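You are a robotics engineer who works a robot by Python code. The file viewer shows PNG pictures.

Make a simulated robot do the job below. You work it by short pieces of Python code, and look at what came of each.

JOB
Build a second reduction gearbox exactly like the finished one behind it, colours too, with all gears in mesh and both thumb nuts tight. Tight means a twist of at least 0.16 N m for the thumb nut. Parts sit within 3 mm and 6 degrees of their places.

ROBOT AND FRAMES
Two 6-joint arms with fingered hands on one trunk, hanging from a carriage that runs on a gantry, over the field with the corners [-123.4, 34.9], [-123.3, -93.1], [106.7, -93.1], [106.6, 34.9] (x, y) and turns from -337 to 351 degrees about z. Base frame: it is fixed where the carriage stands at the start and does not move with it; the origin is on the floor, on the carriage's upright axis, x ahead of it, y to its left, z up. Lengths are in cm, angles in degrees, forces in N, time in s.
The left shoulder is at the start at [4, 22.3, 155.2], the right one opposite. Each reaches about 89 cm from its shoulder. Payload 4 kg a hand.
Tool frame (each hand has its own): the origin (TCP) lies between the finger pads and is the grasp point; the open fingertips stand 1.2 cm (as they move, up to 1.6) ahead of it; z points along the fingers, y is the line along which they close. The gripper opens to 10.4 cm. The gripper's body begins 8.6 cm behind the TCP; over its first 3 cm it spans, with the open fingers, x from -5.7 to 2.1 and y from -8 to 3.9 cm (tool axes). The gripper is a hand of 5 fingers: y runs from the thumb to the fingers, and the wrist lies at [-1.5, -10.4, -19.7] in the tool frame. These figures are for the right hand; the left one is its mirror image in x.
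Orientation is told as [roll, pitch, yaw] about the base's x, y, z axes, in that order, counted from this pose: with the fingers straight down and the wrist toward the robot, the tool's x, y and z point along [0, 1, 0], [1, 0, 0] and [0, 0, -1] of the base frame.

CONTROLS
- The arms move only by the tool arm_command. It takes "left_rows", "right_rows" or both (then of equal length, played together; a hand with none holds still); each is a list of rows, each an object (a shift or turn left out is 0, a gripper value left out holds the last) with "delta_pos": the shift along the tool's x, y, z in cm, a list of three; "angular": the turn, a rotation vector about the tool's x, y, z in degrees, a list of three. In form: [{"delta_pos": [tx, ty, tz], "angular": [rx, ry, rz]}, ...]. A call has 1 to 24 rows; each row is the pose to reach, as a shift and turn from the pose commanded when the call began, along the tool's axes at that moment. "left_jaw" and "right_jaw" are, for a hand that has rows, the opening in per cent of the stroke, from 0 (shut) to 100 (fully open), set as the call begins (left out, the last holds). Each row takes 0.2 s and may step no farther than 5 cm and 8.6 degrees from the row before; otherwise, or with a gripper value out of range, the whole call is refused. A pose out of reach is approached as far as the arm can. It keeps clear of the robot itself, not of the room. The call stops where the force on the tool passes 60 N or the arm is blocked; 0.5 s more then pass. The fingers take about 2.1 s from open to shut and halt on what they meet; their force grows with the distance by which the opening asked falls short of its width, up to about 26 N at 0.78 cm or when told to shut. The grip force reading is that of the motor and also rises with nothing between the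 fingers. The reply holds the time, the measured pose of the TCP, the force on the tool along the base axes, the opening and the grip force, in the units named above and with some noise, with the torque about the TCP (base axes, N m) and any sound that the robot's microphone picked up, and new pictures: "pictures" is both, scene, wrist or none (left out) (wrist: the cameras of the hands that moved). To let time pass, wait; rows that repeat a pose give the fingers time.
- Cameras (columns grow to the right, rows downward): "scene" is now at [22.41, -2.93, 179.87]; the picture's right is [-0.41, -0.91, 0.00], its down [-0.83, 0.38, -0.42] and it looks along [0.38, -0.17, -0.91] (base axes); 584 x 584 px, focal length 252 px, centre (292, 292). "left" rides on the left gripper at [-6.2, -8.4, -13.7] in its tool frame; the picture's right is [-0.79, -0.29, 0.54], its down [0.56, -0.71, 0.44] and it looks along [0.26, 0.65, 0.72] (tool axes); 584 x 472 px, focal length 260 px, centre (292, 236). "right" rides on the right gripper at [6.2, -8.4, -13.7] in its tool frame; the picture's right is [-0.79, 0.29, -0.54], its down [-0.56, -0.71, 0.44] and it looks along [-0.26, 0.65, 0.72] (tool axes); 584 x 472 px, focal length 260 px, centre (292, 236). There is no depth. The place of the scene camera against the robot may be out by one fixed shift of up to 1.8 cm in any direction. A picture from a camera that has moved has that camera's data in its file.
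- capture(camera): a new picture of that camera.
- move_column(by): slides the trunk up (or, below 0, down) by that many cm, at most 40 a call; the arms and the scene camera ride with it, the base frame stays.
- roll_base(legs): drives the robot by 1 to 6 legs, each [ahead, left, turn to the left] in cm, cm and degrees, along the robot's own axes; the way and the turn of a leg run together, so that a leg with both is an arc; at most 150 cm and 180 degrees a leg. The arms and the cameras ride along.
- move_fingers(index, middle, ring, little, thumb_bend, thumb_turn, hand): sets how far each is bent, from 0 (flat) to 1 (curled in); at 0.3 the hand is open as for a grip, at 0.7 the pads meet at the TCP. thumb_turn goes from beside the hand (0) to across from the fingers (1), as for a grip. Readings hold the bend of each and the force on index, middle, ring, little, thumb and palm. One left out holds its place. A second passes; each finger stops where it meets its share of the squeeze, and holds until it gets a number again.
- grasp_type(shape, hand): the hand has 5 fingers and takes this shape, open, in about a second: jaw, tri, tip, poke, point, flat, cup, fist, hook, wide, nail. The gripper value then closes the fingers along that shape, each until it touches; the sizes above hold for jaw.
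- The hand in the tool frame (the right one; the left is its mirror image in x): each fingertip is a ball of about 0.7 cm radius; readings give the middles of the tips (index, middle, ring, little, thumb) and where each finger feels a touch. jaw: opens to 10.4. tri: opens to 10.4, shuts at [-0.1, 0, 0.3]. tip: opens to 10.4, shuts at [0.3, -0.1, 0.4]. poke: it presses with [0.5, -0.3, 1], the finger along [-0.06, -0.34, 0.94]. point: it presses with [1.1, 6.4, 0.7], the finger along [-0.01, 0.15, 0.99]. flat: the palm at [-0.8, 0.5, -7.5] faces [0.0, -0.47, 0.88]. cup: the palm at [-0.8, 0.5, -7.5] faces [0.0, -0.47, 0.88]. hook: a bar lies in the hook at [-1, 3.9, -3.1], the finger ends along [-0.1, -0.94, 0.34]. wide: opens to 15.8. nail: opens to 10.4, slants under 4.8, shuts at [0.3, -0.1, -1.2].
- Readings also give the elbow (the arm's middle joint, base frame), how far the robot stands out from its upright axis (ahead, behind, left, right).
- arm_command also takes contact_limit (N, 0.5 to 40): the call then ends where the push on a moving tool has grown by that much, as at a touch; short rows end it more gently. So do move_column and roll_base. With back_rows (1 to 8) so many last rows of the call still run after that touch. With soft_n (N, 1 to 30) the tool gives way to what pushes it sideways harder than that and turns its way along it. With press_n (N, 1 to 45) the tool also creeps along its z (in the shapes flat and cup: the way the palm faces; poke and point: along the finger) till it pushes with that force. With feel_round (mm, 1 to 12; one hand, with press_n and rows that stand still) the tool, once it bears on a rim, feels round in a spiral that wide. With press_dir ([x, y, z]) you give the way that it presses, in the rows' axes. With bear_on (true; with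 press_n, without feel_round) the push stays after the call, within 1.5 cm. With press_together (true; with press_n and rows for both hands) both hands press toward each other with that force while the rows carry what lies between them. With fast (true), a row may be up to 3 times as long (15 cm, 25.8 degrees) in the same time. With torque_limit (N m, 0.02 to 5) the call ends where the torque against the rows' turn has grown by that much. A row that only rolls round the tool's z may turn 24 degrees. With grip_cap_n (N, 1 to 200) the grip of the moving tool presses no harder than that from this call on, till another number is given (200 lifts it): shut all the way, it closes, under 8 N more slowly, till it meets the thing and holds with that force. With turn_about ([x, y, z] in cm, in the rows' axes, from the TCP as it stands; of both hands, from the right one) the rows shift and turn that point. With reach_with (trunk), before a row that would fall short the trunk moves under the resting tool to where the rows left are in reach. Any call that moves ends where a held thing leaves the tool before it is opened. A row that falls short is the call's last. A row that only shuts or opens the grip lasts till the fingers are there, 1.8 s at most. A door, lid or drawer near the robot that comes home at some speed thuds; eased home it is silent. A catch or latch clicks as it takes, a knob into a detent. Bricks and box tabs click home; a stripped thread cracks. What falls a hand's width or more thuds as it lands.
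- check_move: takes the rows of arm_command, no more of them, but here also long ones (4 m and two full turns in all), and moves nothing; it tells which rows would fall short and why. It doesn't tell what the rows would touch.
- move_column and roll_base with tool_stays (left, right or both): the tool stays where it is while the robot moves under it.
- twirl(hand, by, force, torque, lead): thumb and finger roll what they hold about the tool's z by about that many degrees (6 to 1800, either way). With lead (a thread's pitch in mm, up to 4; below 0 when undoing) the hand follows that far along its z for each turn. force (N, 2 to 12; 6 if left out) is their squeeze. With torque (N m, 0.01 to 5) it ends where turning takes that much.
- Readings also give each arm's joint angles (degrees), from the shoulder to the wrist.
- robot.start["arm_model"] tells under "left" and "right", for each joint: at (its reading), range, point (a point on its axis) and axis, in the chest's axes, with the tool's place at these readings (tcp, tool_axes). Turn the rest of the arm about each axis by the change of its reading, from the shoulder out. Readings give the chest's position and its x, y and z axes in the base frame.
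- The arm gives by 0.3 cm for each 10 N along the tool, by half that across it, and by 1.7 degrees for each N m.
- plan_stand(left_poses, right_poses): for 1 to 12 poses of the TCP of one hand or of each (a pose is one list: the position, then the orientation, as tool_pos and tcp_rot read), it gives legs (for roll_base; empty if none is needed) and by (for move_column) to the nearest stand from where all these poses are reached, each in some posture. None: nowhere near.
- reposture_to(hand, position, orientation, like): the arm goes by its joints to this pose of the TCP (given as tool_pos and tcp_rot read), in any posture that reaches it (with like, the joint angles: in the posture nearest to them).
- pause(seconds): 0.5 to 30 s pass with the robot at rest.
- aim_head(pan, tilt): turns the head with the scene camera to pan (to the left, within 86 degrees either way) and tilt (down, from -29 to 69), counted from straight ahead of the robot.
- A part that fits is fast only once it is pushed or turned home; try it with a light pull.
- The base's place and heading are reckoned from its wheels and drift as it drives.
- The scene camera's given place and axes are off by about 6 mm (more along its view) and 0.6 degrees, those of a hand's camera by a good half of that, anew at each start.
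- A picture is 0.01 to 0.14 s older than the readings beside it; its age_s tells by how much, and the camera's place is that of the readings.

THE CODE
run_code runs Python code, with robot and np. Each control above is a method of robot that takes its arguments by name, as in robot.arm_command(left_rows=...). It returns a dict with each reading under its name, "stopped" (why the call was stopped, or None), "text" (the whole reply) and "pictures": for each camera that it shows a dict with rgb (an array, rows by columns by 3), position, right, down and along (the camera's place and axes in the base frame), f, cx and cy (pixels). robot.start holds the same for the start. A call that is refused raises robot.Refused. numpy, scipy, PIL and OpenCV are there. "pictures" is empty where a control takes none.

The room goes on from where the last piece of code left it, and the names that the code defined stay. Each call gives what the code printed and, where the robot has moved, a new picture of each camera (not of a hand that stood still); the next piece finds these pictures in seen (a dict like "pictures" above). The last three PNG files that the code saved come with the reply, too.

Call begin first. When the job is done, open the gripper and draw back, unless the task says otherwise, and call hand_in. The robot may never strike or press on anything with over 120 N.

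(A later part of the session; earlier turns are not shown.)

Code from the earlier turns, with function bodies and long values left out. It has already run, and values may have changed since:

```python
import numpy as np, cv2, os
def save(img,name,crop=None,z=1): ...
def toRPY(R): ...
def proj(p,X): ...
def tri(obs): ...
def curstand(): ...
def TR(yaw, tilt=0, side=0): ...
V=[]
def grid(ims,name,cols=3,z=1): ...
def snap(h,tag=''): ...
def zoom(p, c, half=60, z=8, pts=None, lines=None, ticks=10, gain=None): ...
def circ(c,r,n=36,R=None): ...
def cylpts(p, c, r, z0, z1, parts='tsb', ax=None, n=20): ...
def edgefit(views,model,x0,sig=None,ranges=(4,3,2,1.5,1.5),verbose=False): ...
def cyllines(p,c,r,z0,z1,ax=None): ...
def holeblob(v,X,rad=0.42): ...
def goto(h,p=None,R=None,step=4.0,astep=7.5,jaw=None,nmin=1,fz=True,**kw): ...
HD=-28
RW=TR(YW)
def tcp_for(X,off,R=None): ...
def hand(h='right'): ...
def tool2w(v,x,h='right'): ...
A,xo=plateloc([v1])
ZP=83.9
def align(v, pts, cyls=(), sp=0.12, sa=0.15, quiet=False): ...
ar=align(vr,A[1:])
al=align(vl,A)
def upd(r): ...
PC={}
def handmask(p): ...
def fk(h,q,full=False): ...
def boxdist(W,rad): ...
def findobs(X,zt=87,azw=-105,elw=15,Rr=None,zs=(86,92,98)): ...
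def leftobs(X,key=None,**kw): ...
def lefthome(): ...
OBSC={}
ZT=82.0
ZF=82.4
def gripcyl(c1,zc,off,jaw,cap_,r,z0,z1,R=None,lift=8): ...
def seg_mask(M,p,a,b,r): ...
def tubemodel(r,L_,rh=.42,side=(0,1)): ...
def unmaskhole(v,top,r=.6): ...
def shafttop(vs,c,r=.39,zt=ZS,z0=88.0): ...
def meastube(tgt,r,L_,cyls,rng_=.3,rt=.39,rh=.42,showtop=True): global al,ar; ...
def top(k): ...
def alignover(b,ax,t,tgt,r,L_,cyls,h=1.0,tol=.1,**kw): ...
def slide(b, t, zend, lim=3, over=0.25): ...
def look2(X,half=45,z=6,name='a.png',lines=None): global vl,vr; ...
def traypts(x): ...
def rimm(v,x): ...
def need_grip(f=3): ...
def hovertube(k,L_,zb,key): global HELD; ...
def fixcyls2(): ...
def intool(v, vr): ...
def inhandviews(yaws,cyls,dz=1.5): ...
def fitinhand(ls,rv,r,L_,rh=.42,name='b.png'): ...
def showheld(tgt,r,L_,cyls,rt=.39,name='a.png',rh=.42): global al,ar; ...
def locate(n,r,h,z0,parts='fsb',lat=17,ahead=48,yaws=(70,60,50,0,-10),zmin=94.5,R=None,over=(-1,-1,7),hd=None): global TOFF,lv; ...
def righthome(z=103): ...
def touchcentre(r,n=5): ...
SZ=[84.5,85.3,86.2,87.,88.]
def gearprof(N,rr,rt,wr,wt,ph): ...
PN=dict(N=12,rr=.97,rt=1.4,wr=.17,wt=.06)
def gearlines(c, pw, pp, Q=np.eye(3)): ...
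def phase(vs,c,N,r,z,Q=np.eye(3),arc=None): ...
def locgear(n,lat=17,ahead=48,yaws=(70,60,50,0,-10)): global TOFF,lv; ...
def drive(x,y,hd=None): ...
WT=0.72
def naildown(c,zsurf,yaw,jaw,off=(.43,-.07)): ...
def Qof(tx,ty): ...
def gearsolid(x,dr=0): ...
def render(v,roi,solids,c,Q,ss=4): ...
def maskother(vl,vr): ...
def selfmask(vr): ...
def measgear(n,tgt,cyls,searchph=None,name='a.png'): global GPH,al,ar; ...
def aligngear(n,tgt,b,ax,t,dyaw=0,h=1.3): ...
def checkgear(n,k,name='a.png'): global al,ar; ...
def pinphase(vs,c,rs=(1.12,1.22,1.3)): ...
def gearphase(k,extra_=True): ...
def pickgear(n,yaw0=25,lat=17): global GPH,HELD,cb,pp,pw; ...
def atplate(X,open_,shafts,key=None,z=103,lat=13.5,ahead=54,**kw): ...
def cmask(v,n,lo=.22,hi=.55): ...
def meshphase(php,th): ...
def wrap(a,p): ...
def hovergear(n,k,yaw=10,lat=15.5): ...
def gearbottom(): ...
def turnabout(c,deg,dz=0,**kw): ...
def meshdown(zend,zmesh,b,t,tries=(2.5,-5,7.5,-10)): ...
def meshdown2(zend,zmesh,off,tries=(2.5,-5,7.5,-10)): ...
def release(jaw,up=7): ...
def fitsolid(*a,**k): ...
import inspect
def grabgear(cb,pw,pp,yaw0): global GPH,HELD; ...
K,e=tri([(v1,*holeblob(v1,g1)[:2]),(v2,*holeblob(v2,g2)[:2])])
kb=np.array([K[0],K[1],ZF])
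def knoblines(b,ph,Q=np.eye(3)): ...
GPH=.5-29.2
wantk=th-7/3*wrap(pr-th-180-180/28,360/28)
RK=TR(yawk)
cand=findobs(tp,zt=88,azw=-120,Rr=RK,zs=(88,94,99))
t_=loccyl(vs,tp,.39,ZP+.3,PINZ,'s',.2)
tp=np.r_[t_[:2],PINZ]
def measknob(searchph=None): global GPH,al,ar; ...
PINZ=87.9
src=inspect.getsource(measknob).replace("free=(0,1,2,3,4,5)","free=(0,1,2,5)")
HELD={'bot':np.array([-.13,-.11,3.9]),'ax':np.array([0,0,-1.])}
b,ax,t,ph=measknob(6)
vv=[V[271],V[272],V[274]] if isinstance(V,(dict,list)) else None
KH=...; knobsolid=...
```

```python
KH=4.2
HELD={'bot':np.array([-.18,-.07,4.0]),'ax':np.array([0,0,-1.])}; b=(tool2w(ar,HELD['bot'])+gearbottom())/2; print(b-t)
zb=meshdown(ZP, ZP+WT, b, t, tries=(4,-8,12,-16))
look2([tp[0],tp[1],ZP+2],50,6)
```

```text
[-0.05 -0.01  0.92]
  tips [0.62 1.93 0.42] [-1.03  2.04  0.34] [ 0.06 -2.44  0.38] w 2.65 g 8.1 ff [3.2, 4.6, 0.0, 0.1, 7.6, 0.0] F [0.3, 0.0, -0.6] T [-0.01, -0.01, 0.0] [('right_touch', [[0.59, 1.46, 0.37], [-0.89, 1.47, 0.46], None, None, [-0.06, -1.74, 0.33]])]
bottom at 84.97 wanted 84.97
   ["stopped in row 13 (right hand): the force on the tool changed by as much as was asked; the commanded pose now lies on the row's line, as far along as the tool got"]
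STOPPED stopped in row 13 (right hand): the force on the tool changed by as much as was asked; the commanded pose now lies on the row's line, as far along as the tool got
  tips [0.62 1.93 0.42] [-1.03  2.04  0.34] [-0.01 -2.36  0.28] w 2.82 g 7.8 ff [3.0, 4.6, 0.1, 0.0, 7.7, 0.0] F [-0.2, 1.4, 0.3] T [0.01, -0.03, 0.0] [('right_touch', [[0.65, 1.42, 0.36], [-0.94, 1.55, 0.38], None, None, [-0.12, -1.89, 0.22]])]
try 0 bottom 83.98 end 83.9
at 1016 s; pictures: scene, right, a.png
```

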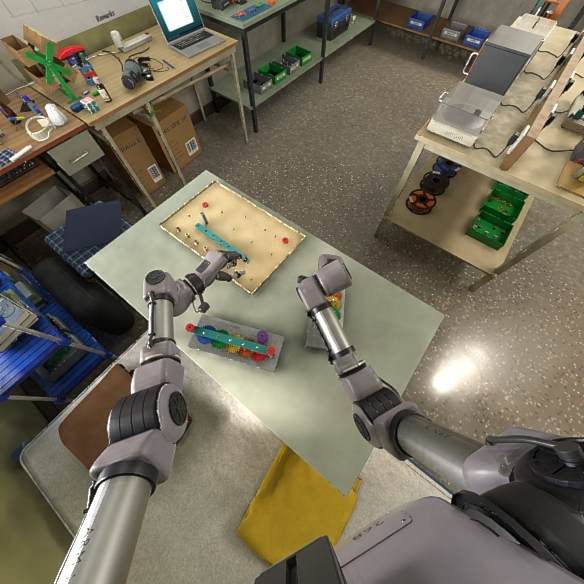

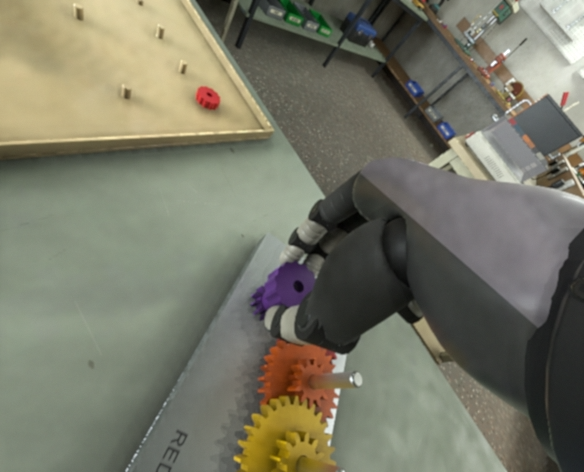

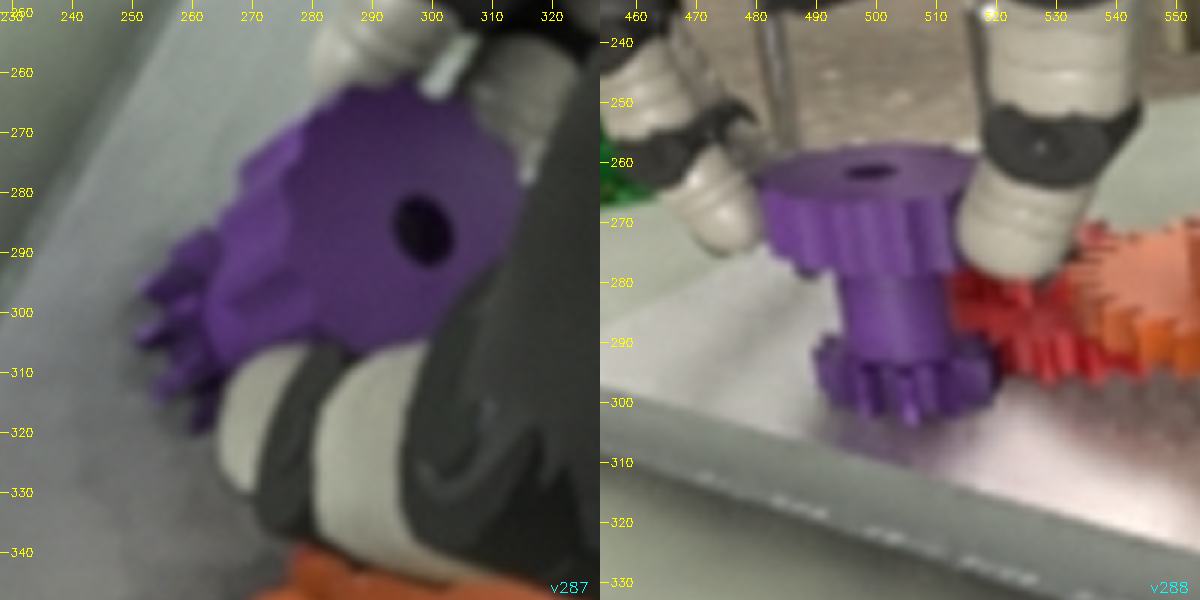

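```python
release(50,9)
vs=[]
for d,yw,z in(((2,-6),29.2,96),((6,-1),-20,96)):
    goto('right',[tp[0]+d[0],tp[1]+d[1],z],TR(yw)); upd(robot.pause(seconds=.5)); v=snap('right'); selfmask(v); vs.append(align(v,[],fixcyls2(),quiet=True))
vl=align(snap('left'),[],fixcyls2(),quiet=True)
kt=np.r_[tp[:2],ZP+KH]; print(tri([(v,*holeblob(v,kt)[:2]) for v in vs]))
kb=np.r_[tp[:2],ZP]
grid([zoom(v,kb+[0,0,1.5],40,6,lines=knoblines(kb,wantk)) for v in vs+[vl]],'a.png',3)
```

```text
tips [0.93 3.34 0.36] [-0.98  3.25  0.34] [ 0.   -3.37  0.33] w 5.16 g 0.1 ff [0.1, 0.0, 0.0, 0.0, 0.0, 0.0] F [-0.1, 0.0, 1.0] T [-0.03, -0.02, -0.02] []
(array([ 55.88, -20.23,  88.37]), [[0.3, 0.0], [-0.3, 0.3]])
at 1027 s; pictures: scene, right, a.png
```

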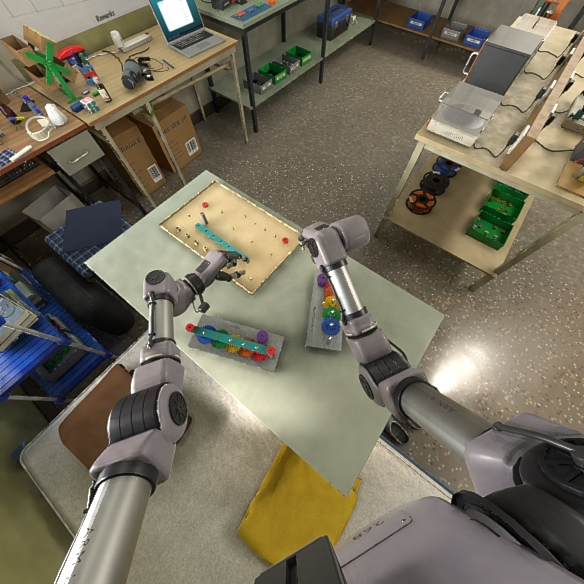

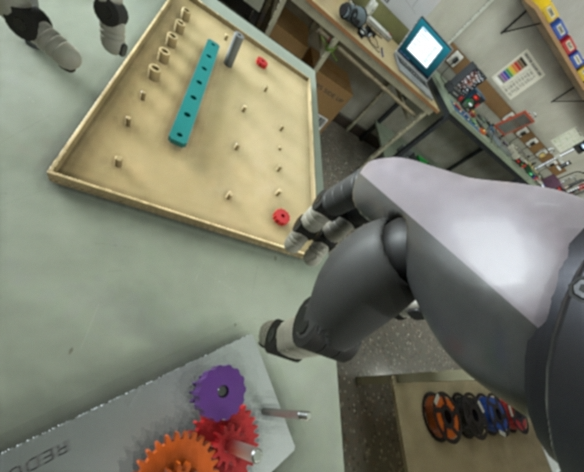

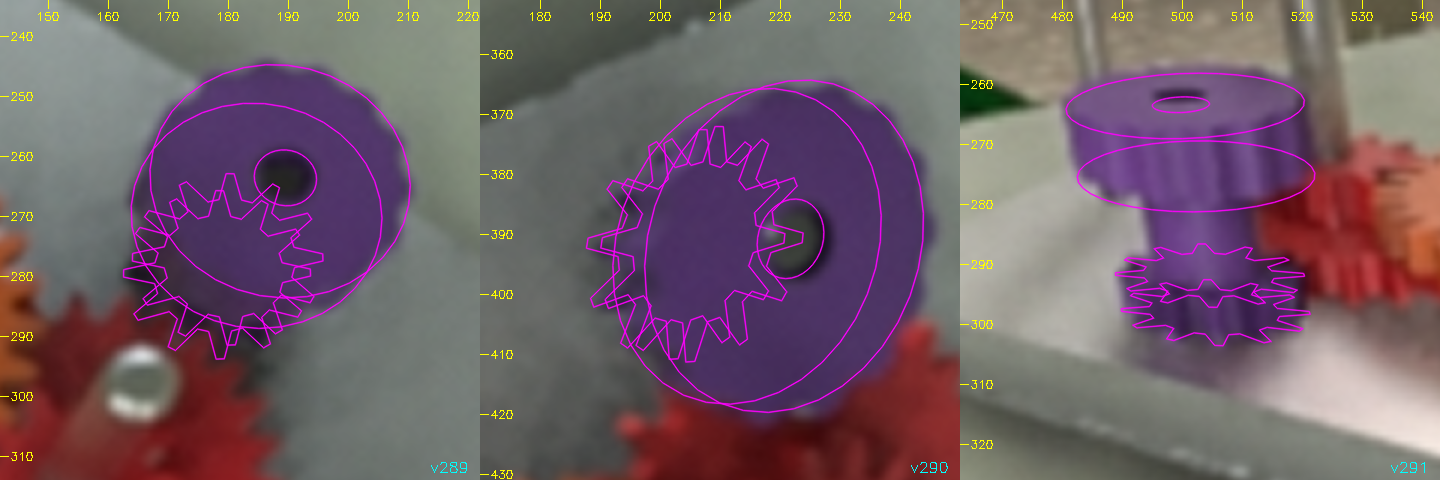

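```python
TOFF=np.zeros(3)
c1=locate('post2',.8,5.7,ZF,zmin=95.5,over=(1,-4,7))
print(tri([(v,*holeblob(v,c1,.35)[:2]) for v in lv]))
grid([zoom(v,c1-[0,0,2],35,9,lines=cyllines(v,c1,.8,ZF,ZF+5.7)+[circ(c1,.35)],ticks=0) for v in lv],'a.png',2)
```

```text
drive None [ 73.67  21.9  -27.96 138.11] []
loc [108.   -15.46] shift [ 0.   -0.01] score 1.13 [(292, 46, 0.31), (293, 48, 0.49)]
(array([108.04, -15.38,  87.99]), [[0.2, -0.0], [-0.1, 0.2]])
at 1040 s; pictures: scene, right, left, a.png
```

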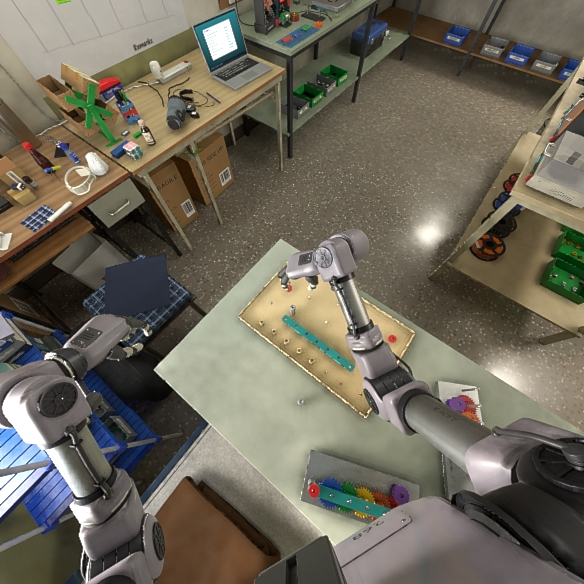

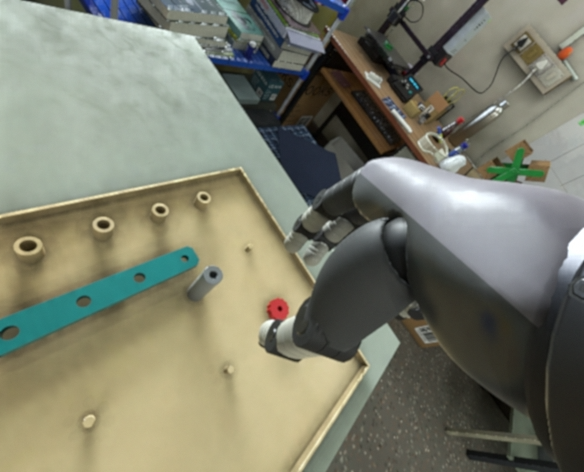

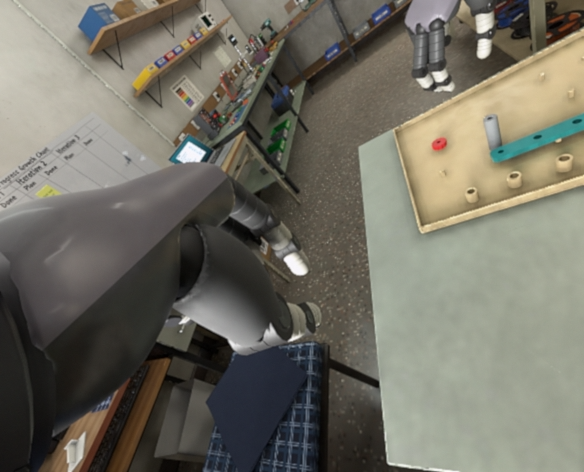

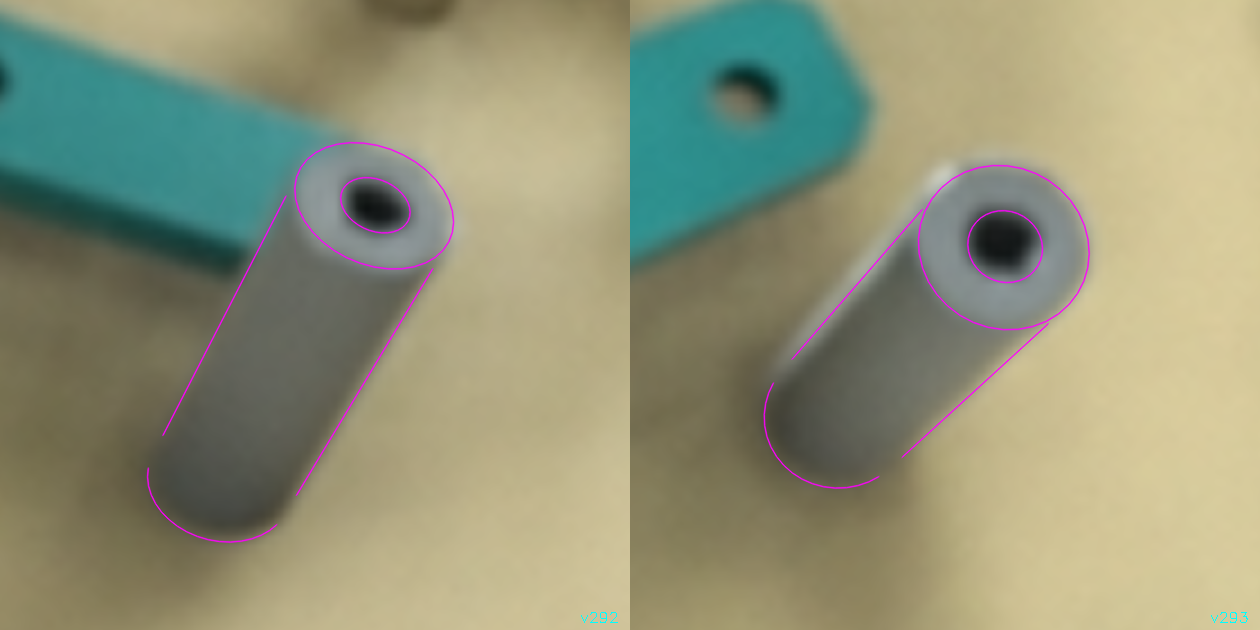

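```python
c1[:2]=[108.02,-15.42]
gripcyl(c1,87.3,(-.15,-.05,.35),42,7,.8,ZF,ZF+5.7)
print(touchcentre(.8,3))
```

```text
tips [0.54 0.7  0.4 ] [-1.    0.94  0.53] [-0.06 -1.5   0.28] w 0.54 g 7.4 ff [3.1, 3.9, 0.0, 0.0, 6.7, 0.0] F [0.4, -0.3, -0.6] T [-0.01, 0.0, 0.02] [('right_touch', [[0.27, 0.23, 0.48], [-0.81, 0.57, 0.48], None, None, [-0.15, -0.93, 0.23]])]
  tips [0.54 0.7  0.4 ] [-1.    0.94  0.53] [-0.06 -1.5   0.28] w 0.54 g 6.9 ff [3.1, 4.0, 0.0, 0.0, 6.6, 0.0] F [0.0, -0.6, 0.6] T [0.0, -0.01, 0.03] [('right_touch', [[0.36, 0.35, 0.52], [-0.77, 0.69, 0.32], None, None, [-0.22, -0.87, 0.27]])]
  tips [0.54 0.7  0.4 ] [-1.    0.94  0.53] [-0.06 -1.5   0.28] w 0.54 g 6.9 ff [3.1, 4.0, 0.0, 0.0, 6.5, 0.1] F [-0.8, 0.2, 0.2] T [0.02, 0.02, -0.02] [('right_touch', [[0.34, 0.32, 0.52], [-0.79, 0.53, 0.36], None, None, [-0.21, -0.9, 0.31]])]
  touch [[0.27, 0.31, 0.55], [-0.74, 0.61, 0.38], [-0.19, -0.87, 0.29]] centre [-0.4  -0.11  0.79]
(array([-0.4 , -0.11]), array([0.55, 0.38, 0.29]))
at 1050 s; pictures: scene, right, a.png
```

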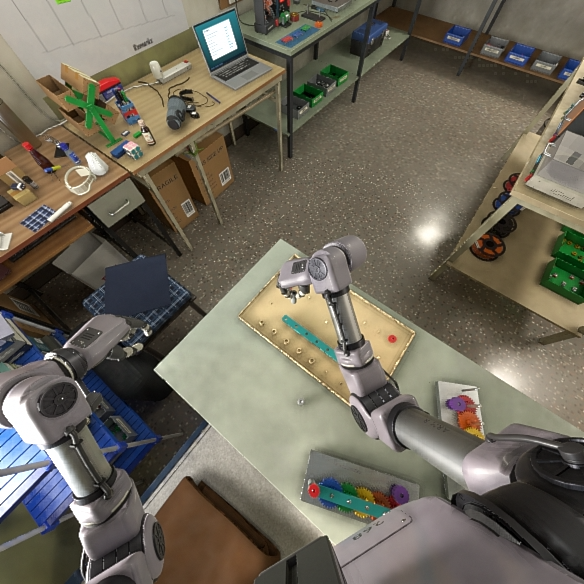

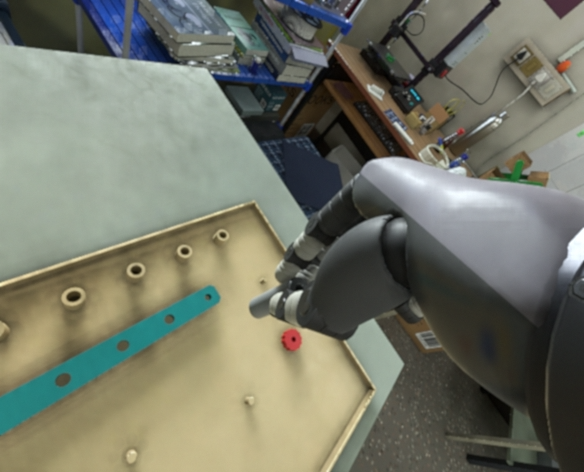

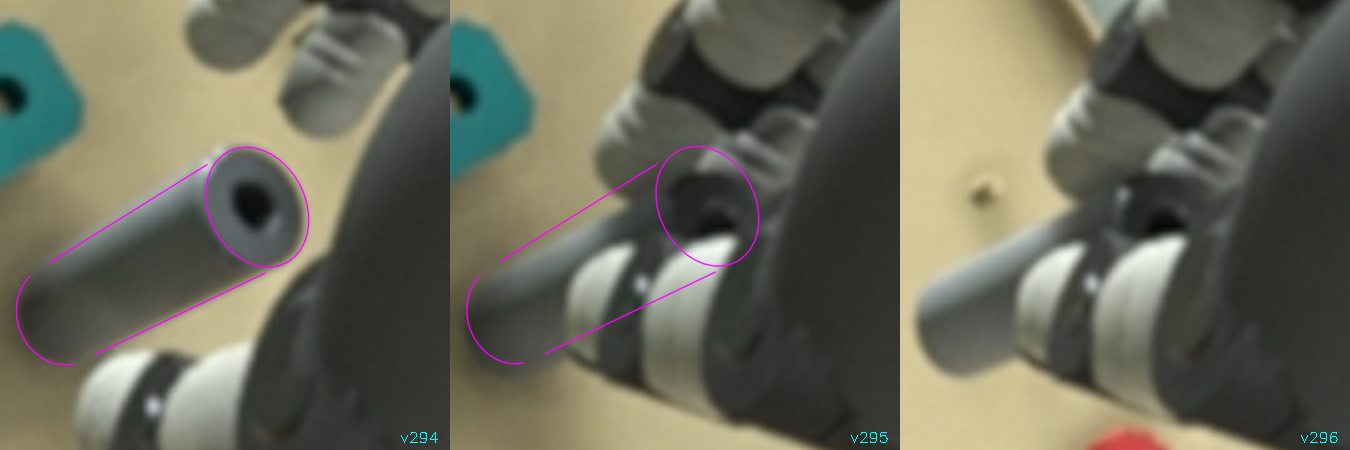

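```python
def studtop(n): return np.r_[PC[n][:2],91.0]
def hoverpost(n,bot,key,lat=13.5):
    global HELD
    atplate(PC[n],[],range(4),key,z=105,zt=91,zs=(89,95,101),lat=lat); hand()
    HELD={'bot':np.array(bot,float),'ax':np.array([0,0,-1.])}
    goto('right',tcp_for(studtop(n)+[0,0,4],HELD['bot']),RW); goto('right',tcp_for(studtop(n)+[0,0,1.6],HELD['bot']),RW,step=2,contact_limit=4)
    return meastube(studtop(n),.8,5.7,fixcyls2(),rt=.29,rh=.35,rng_=.4)
b,ax,t=hoverpost('studA',[-.25,-.15,5.25],'PA')
```

```text
drive None [ 12.82  11.33 -28.32 138.13] []
  plate [-0.    0.    0.02] 0.88 [(297, 83, 0.27)]
  obs az -105 el 14 d 20 [ 65.36 -21.56  89.07]
  tips [0.6  0.64 0.38] [-1.    0.94  0.53] [-0.06 -1.5   0.28] w 0.57 g 6.7 ff [3.0, 4.6, 0.0, 0.0, 6.8, 0.0] F [0.5, 0.7, -0.2] T [0.01, 0.0, 0.01] [('right_touch', [[0.19, 0.29, 0.36], [-0.79, 0.6, 0.43], None, None, [-0.2, -0.98, 0.31]])]
  align right [-0.03 -0.02 -0.    0.04 -0.06 -0.04] holes [] edges [15, 12, 16, 15, 0, 0, 20]
  align left [-0.04  0.07  0.   -0.01  0.02 -0.  ] holes [] edges [17, 0, 0, 0, 0, 0, 14]
  target [ 0.01 -0.02] [(298, 23, 0.55), (299, 23, 0.57)]
  tube in tool [-0.45 -0.28  5.2 ] tilt [0.38 0.13] [(298, 39, 0.49), (299, 28, 0.51)] vs target [ 0.06 -0.19  1.7 ]
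at 1064 s; pictures: scene, right, left, a.png
```

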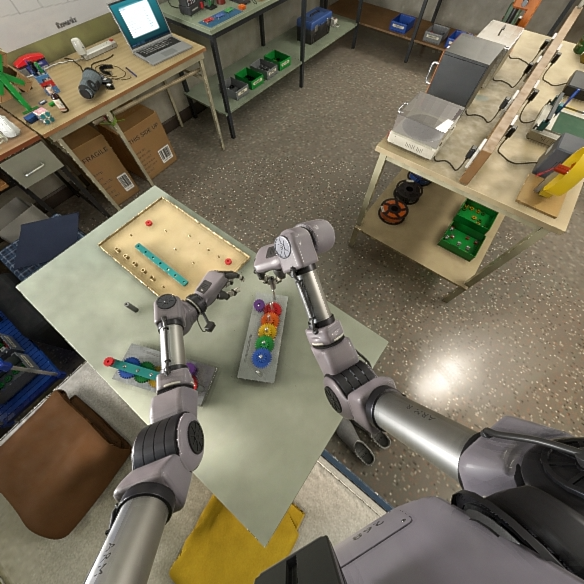

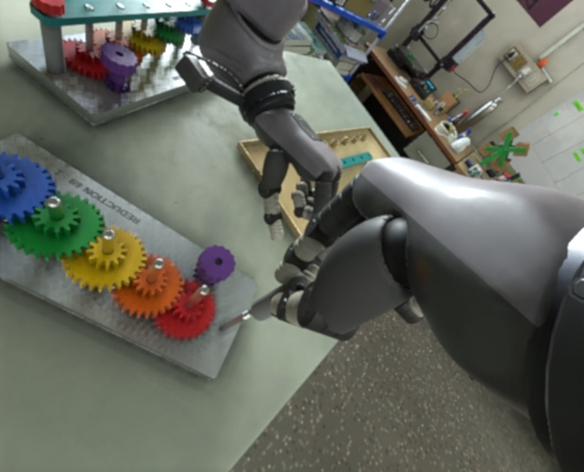

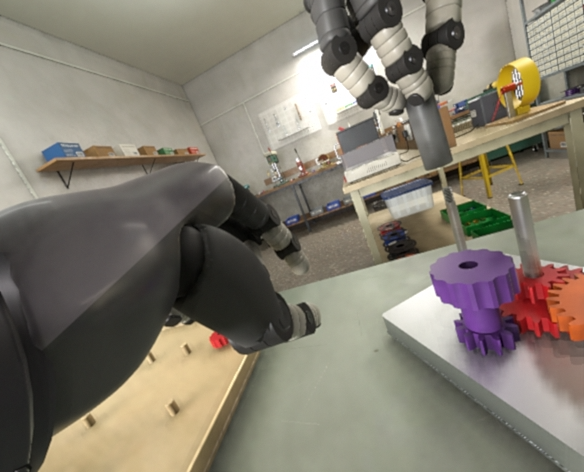

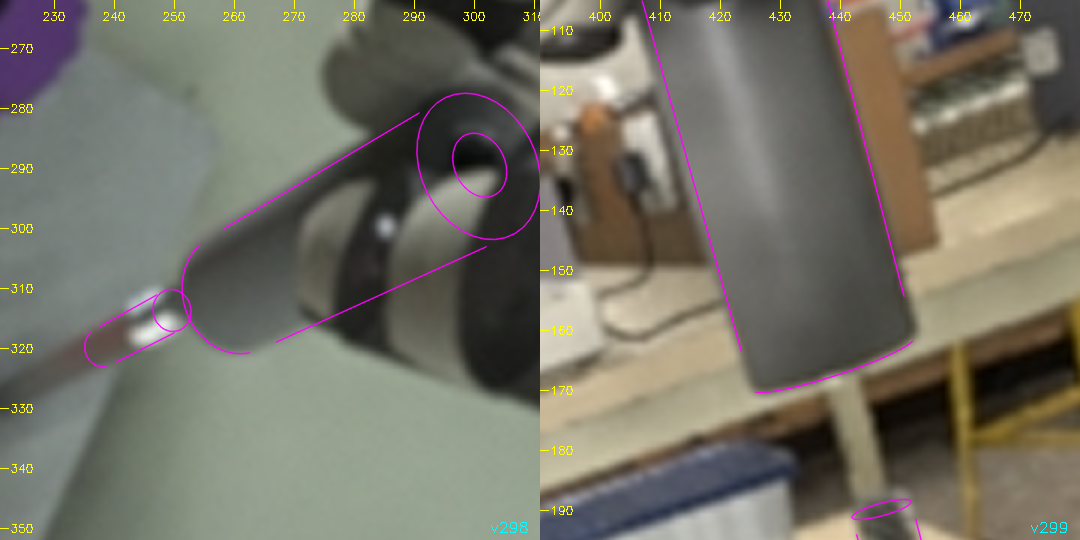

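```python
b,ax,t=alignover(b,ax,t,studtop('studA'),.8,5.7,fixcyls2(),h=.9,rt=.29,rh=.35); os.replace('a.png','b.png')
t[2]=91.1
zb=slide(b,t,ZP,lim=2.5)
look2(np.r_[t[:2],87],70,4)
```

```text
align right [-0.08 -0.02 -0.   -0.02 -0.04 -0.01] holes [] edges [18, 11, 8, 14, 0, 0, 20]
  align left [-0.04  0.06 -0.   -0.01  0.03 -0.01] holes [] edges [17, 0, 0, 0, 0, 0, 14]
  target [ 0.   -0.02] [(300, 20, 0.48), (301, 23, 0.55)]
  tube in tool [-0.34 -0.19  5.13] tilt [ 0.31 -0.45] [(300, 41, 0.43), (301, 27, 0.47)] vs target [0.1  0.15 0.9 ]
  align right [-0.06 -0.05 -0.   -0.01 -0.03 -0.02] holes [] edges [16, 15, 12, 14, 0, 0, 20]
  align left [-0.03  0.08 -0.   -0.01  0.01  0.  ] holes [] edges [17, 0, 0, 0, 0, 0, 15]
  target [ 0.01 -0.  ] [(302, 18, 0.36), (303, 23, 0.53)]
  tube in tool [-0.32 -0.17  5.16] tilt [ 0.51 -0.48] [(302, 38, 0.38), (303, 29, 0.52)] vs target [-0.06  0.02  0.91]
   ["stopped in row 22 (right hand): the force on the tool changed by as much as was asked; the commanded pose now lies on the row's line, as far along as the tool got"]
STOPPED stopped in row 22 (right hand): the force on the tool changed by as much as was asked; the commanded pose now lies on the row's line, as far along as the tool got
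  tips [0.69 0.7  0.39] [-1.03  1.11  0.33] [ 0.   -1.4   0.25] w 0.68 g 6.6 ff [2.9, 5.0, 0.0, 0.0, 7.0, 0.0] F [-0.3, 0.9, -0.4] T [0.0, -0.02, -0.01] [('right_touch', [[0.25, 0.32, 0.41], [-0.77, 0.57, 0.38], None, None, [-0.21, -0.85, 0.26]])]
bottom at 84.02 wanted 83.9
at 1074 s; pictures: scene, right, b.png, a.png
```

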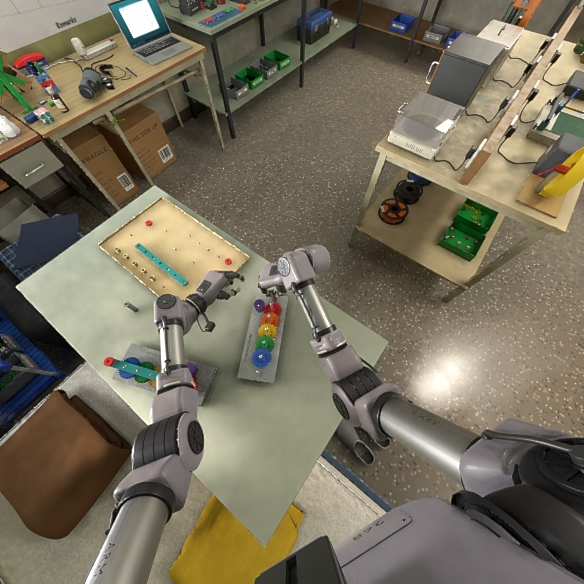

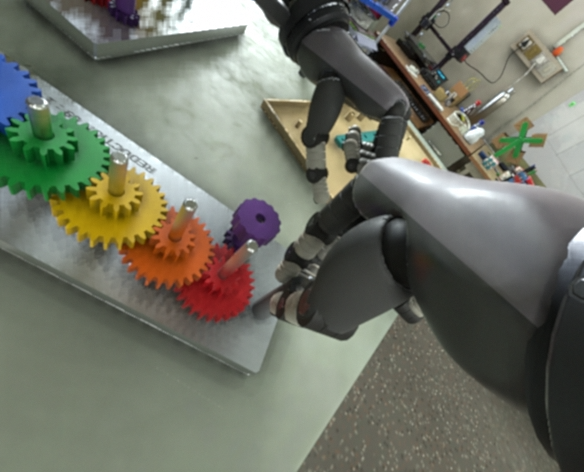

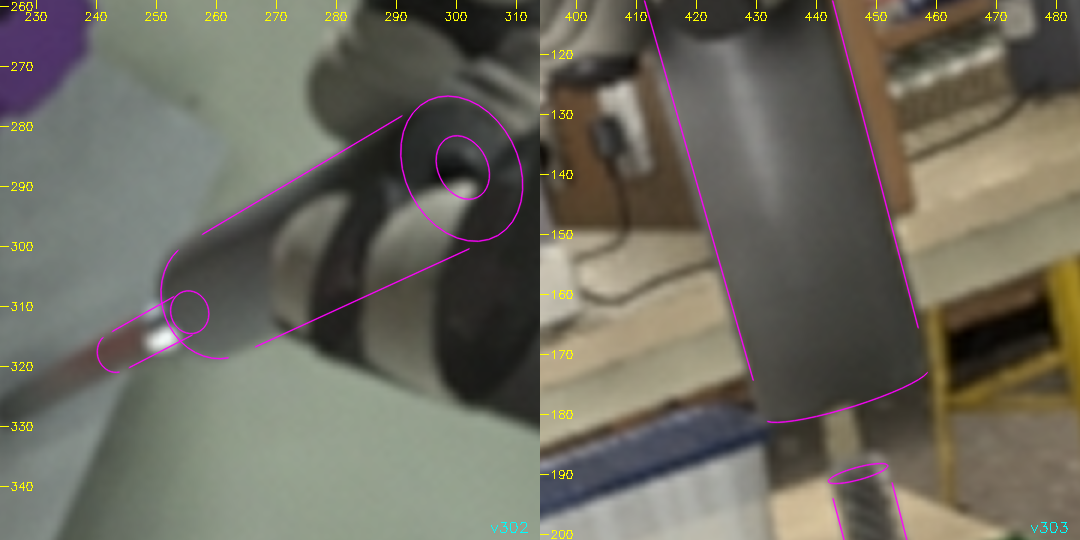

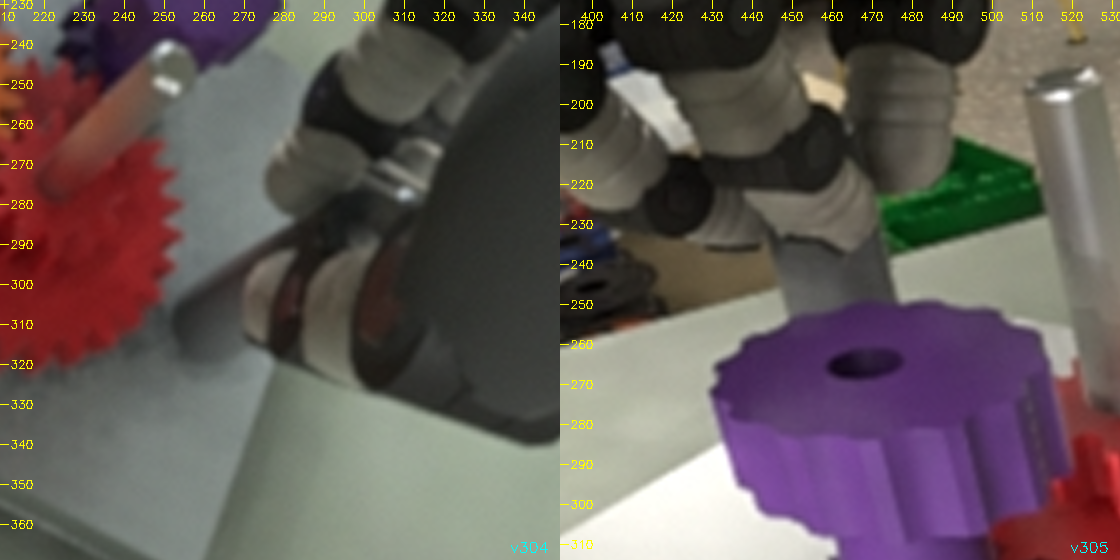

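```python
release(30,8)
goto('right',np.r_[PC['studA'][:2]+[2,-4],97],RW); upd(robot.pause(seconds=.5))
look2(np.r_[PC['studA'][:2],88],55,5,'b.png',lines=lambda v:cyllines(v,PC['studA'],.8,ZP,ZP+5.7)+cyllines(v,PC['studA'],.29,89.6,91.1))
POST={'studA':True,'studB':False}
def fixcyls2(): return [(A[i],.39,SZ[i],90.2) for i in range(5)]+[(PC[n],.8,85.5,89.4) if POST[n] else (PC[n],.29,84.5,90.) for n in('studB','studA')]
posts_on=True
TOFF=np.zeros(3)
c1=locate('post1',.8,5.7,ZT,hd=-10,yaws=(80,70,60),zmin=95.5,over=(1,-4,7))
print(tri([(v,*holeblob(v,c1,.35)[:2]) for v in lv]), curstand())
grid([zoom(v,c1-[0,0,2],35,9,lines=cyllines(v,c1,.8,ZT,ZT+5.7)+[circ(c1,.35)],ticks=0) for v in lv],'a.png',2)
```

```text
tips [0.85 2.28 0.45] [-1.01  2.24  0.31] [-0.03 -2.39  0.26] w 2.96 g 0.1 ff [0.0, 0.0, 0.0, 0.1, 0.1, 0.0] F [-0.3, 0.2, -0.3] T [-0.02, -0.02, -0.03] []
drive None [ 45.19  29.66 -28.38 138.03] []
drive None [ 45.45  29.96  -9.92 138.03] []
loc [89.73  4.93] shift [0.08 0.12] score 1.09 [(308, 39, 0.47), (309, 41, 0.36)]
(array([89.88,  5.02, 87.07]), [[0.9, -0.2], [-0.5, 0.9]]) [45.35, 29.72, np.float64(-9.892804888124886), 138.11]
at 1094 s; pictures: scene, right, left, b.png, a.png
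```

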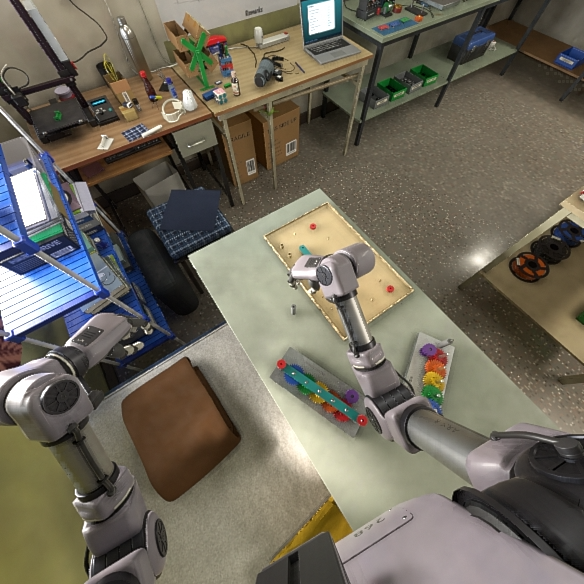

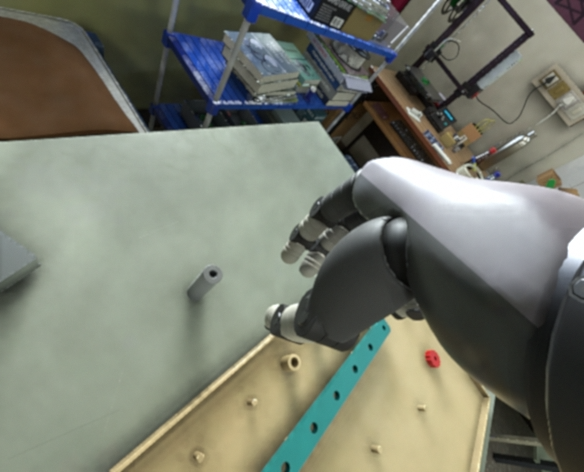

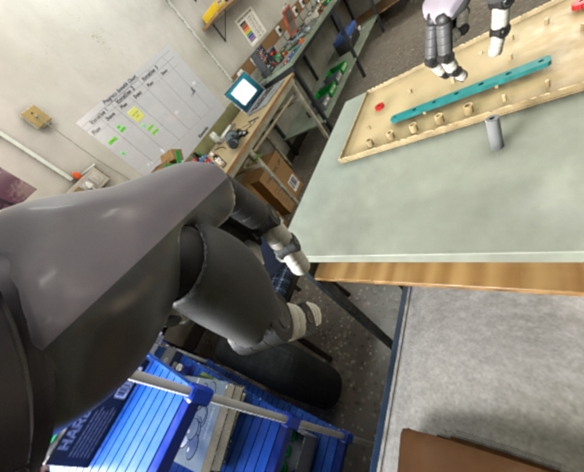

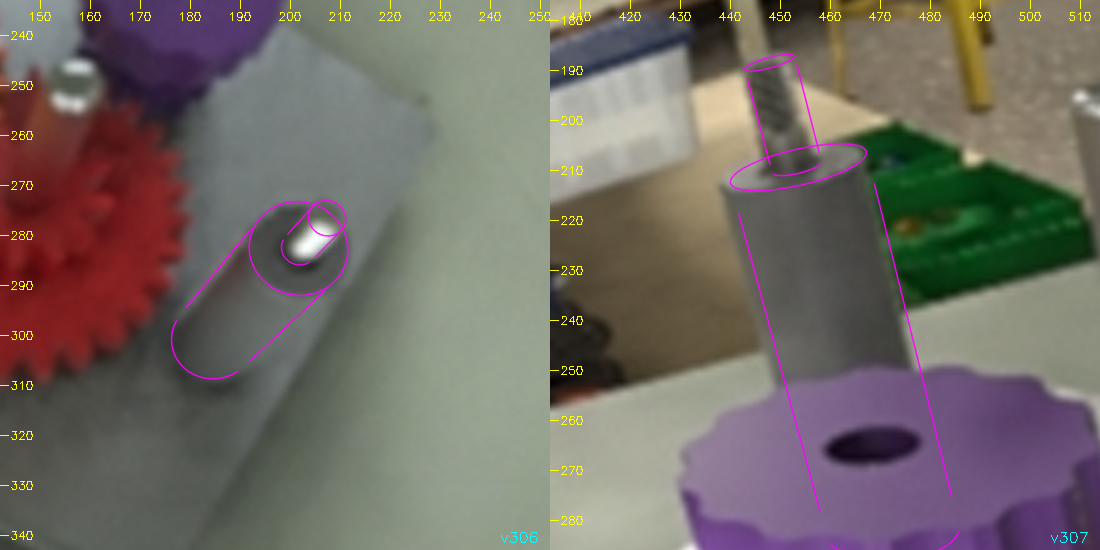

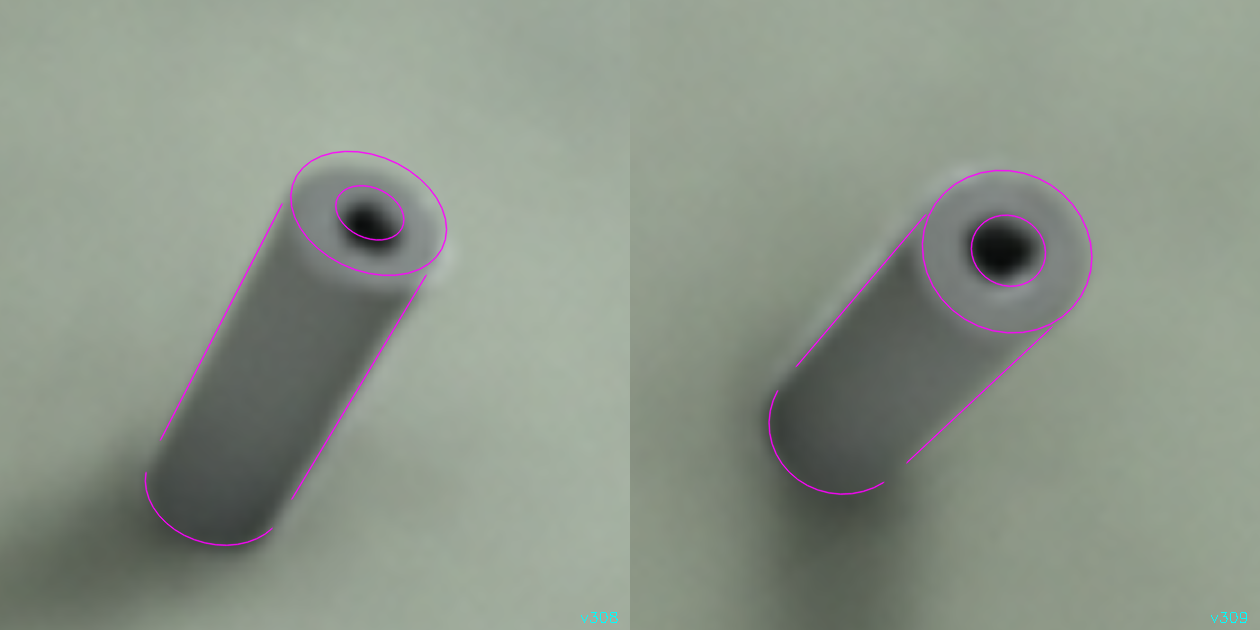

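```python
m=lambda v,x:cylpts(v,x[:2],.8,x[2],x[2]+5.65,'tsb',n=24)
x,info=edgefit(lv,m,np.r_[c1[:2],81.85],[.3,.3,.4],ranges=(2.5,2,1.5,1.2)); print(x,info)
c1[:2]=(c1[:2]+x[:2])/2; z0=(x[2]+81.9)/2
gripcyl(c1,z0+4.9,(-.25,-.12,.35),42,6,.8,z0,z0+5.65)
print(touchcentre(.8,3))
```

```text
[89.75  4.94 81.79] [(308, 59, 0.36), (309, 54, 0.27)]
  tips [0.6  1.02 0.41] [-0.98  1.14  0.38] [ 0.   -1.33  0.3 ] w 0.91 g 5.7 ff [2.8, 3.4, 0.1, 0.0, 6.1, 0.0] F [0.4, 0.3, -0.4] T [-0.01, 0.01, -0.01] [('right_touch', [[0.2, 0.6, 0.38], [-0.8, 0.57, 0.46], None, None, [-0.09, -0.9, 0.32]])]
  tips [0.6  1.02 0.41] [-0.98  1.14  0.38] [ 0.   -1.33  0.3 ] w 0.91 g 6.2 ff [2.9, 3.5, 0.1, 0.0, 6.1, 0.1] F [0.5, 0.1, -0.5] T [-0.03, 0.0, 0.0] [('right_touch', [[0.32, 0.62, 0.44], [-0.74, 0.58, 0.4], None, None, [-0.09, -0.85, 0.29]])]
  tips [0.6  1.02 0.41] [-0.98  1.14  0.38] [ 0.   -1.33  0.3 ] w 0.91 g 5.7 ff [2.9, 3.4, 0.0, 0.0, 6.2, 0.0] F [0.5, -0.3, 0.2] T [0.02, -0.04, -0.02] [('right_touch', [[0.32, 0.56, 0.38], [-0.77, 0.6, 0.29], None, None, [-0.1, -0.95, 0.3]])]
  touch [[0.32, 0.6, 0.4], [-0.8, 0.56, 0.4], [-0.11, -0.9, 0.27]] centre [-0.22 -0.06  0.85]
(array([-0.22, -0.06]), array([0.4 , 0.4 , 0.27]))
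at 1103 s; pictures: scene, right, a.png
```

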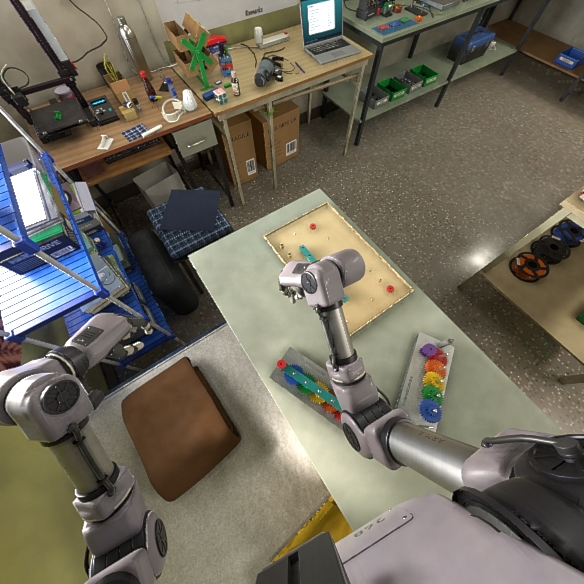

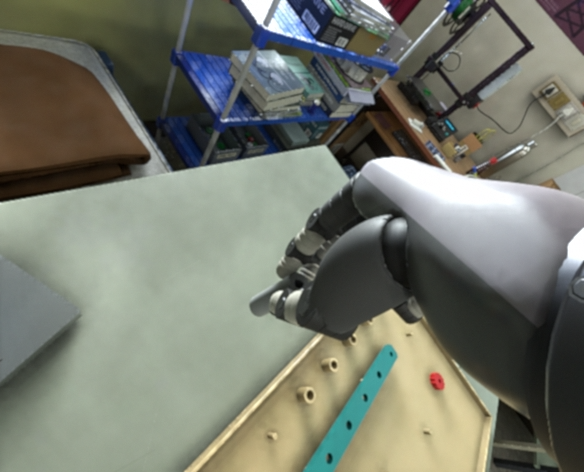

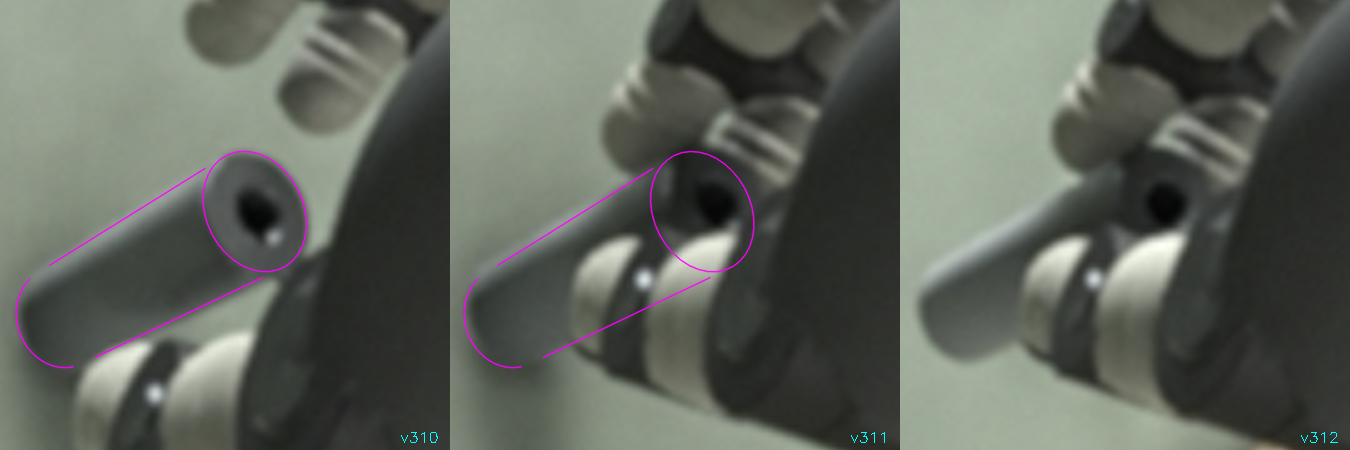

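```python
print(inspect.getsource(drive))
righthome(105); drive(45,28,HD)
def studtop(n): return np.r_[PC[n][:2],91.1]
b,ax,t=hoverpost('studB',[-.22,-.06,5.2],'PB')
```

```text
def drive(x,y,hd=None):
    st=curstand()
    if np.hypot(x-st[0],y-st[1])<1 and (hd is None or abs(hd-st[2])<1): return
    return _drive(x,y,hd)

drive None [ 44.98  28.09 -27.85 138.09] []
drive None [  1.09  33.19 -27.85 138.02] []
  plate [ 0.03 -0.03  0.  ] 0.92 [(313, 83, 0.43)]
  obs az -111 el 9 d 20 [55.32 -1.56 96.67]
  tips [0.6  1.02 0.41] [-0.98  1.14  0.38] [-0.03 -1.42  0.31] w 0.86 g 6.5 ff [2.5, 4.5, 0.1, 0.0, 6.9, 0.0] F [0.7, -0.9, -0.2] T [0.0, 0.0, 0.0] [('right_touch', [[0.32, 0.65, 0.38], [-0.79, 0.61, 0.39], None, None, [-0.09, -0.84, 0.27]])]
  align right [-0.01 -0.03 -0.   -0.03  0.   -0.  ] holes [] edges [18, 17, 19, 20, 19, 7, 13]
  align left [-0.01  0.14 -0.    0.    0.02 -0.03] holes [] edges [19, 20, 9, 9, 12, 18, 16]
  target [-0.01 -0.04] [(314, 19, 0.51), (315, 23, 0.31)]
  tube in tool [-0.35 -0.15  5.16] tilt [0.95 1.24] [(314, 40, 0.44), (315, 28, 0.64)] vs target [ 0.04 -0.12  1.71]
at 1119 s; pictures: scene, right, left, a.png
```

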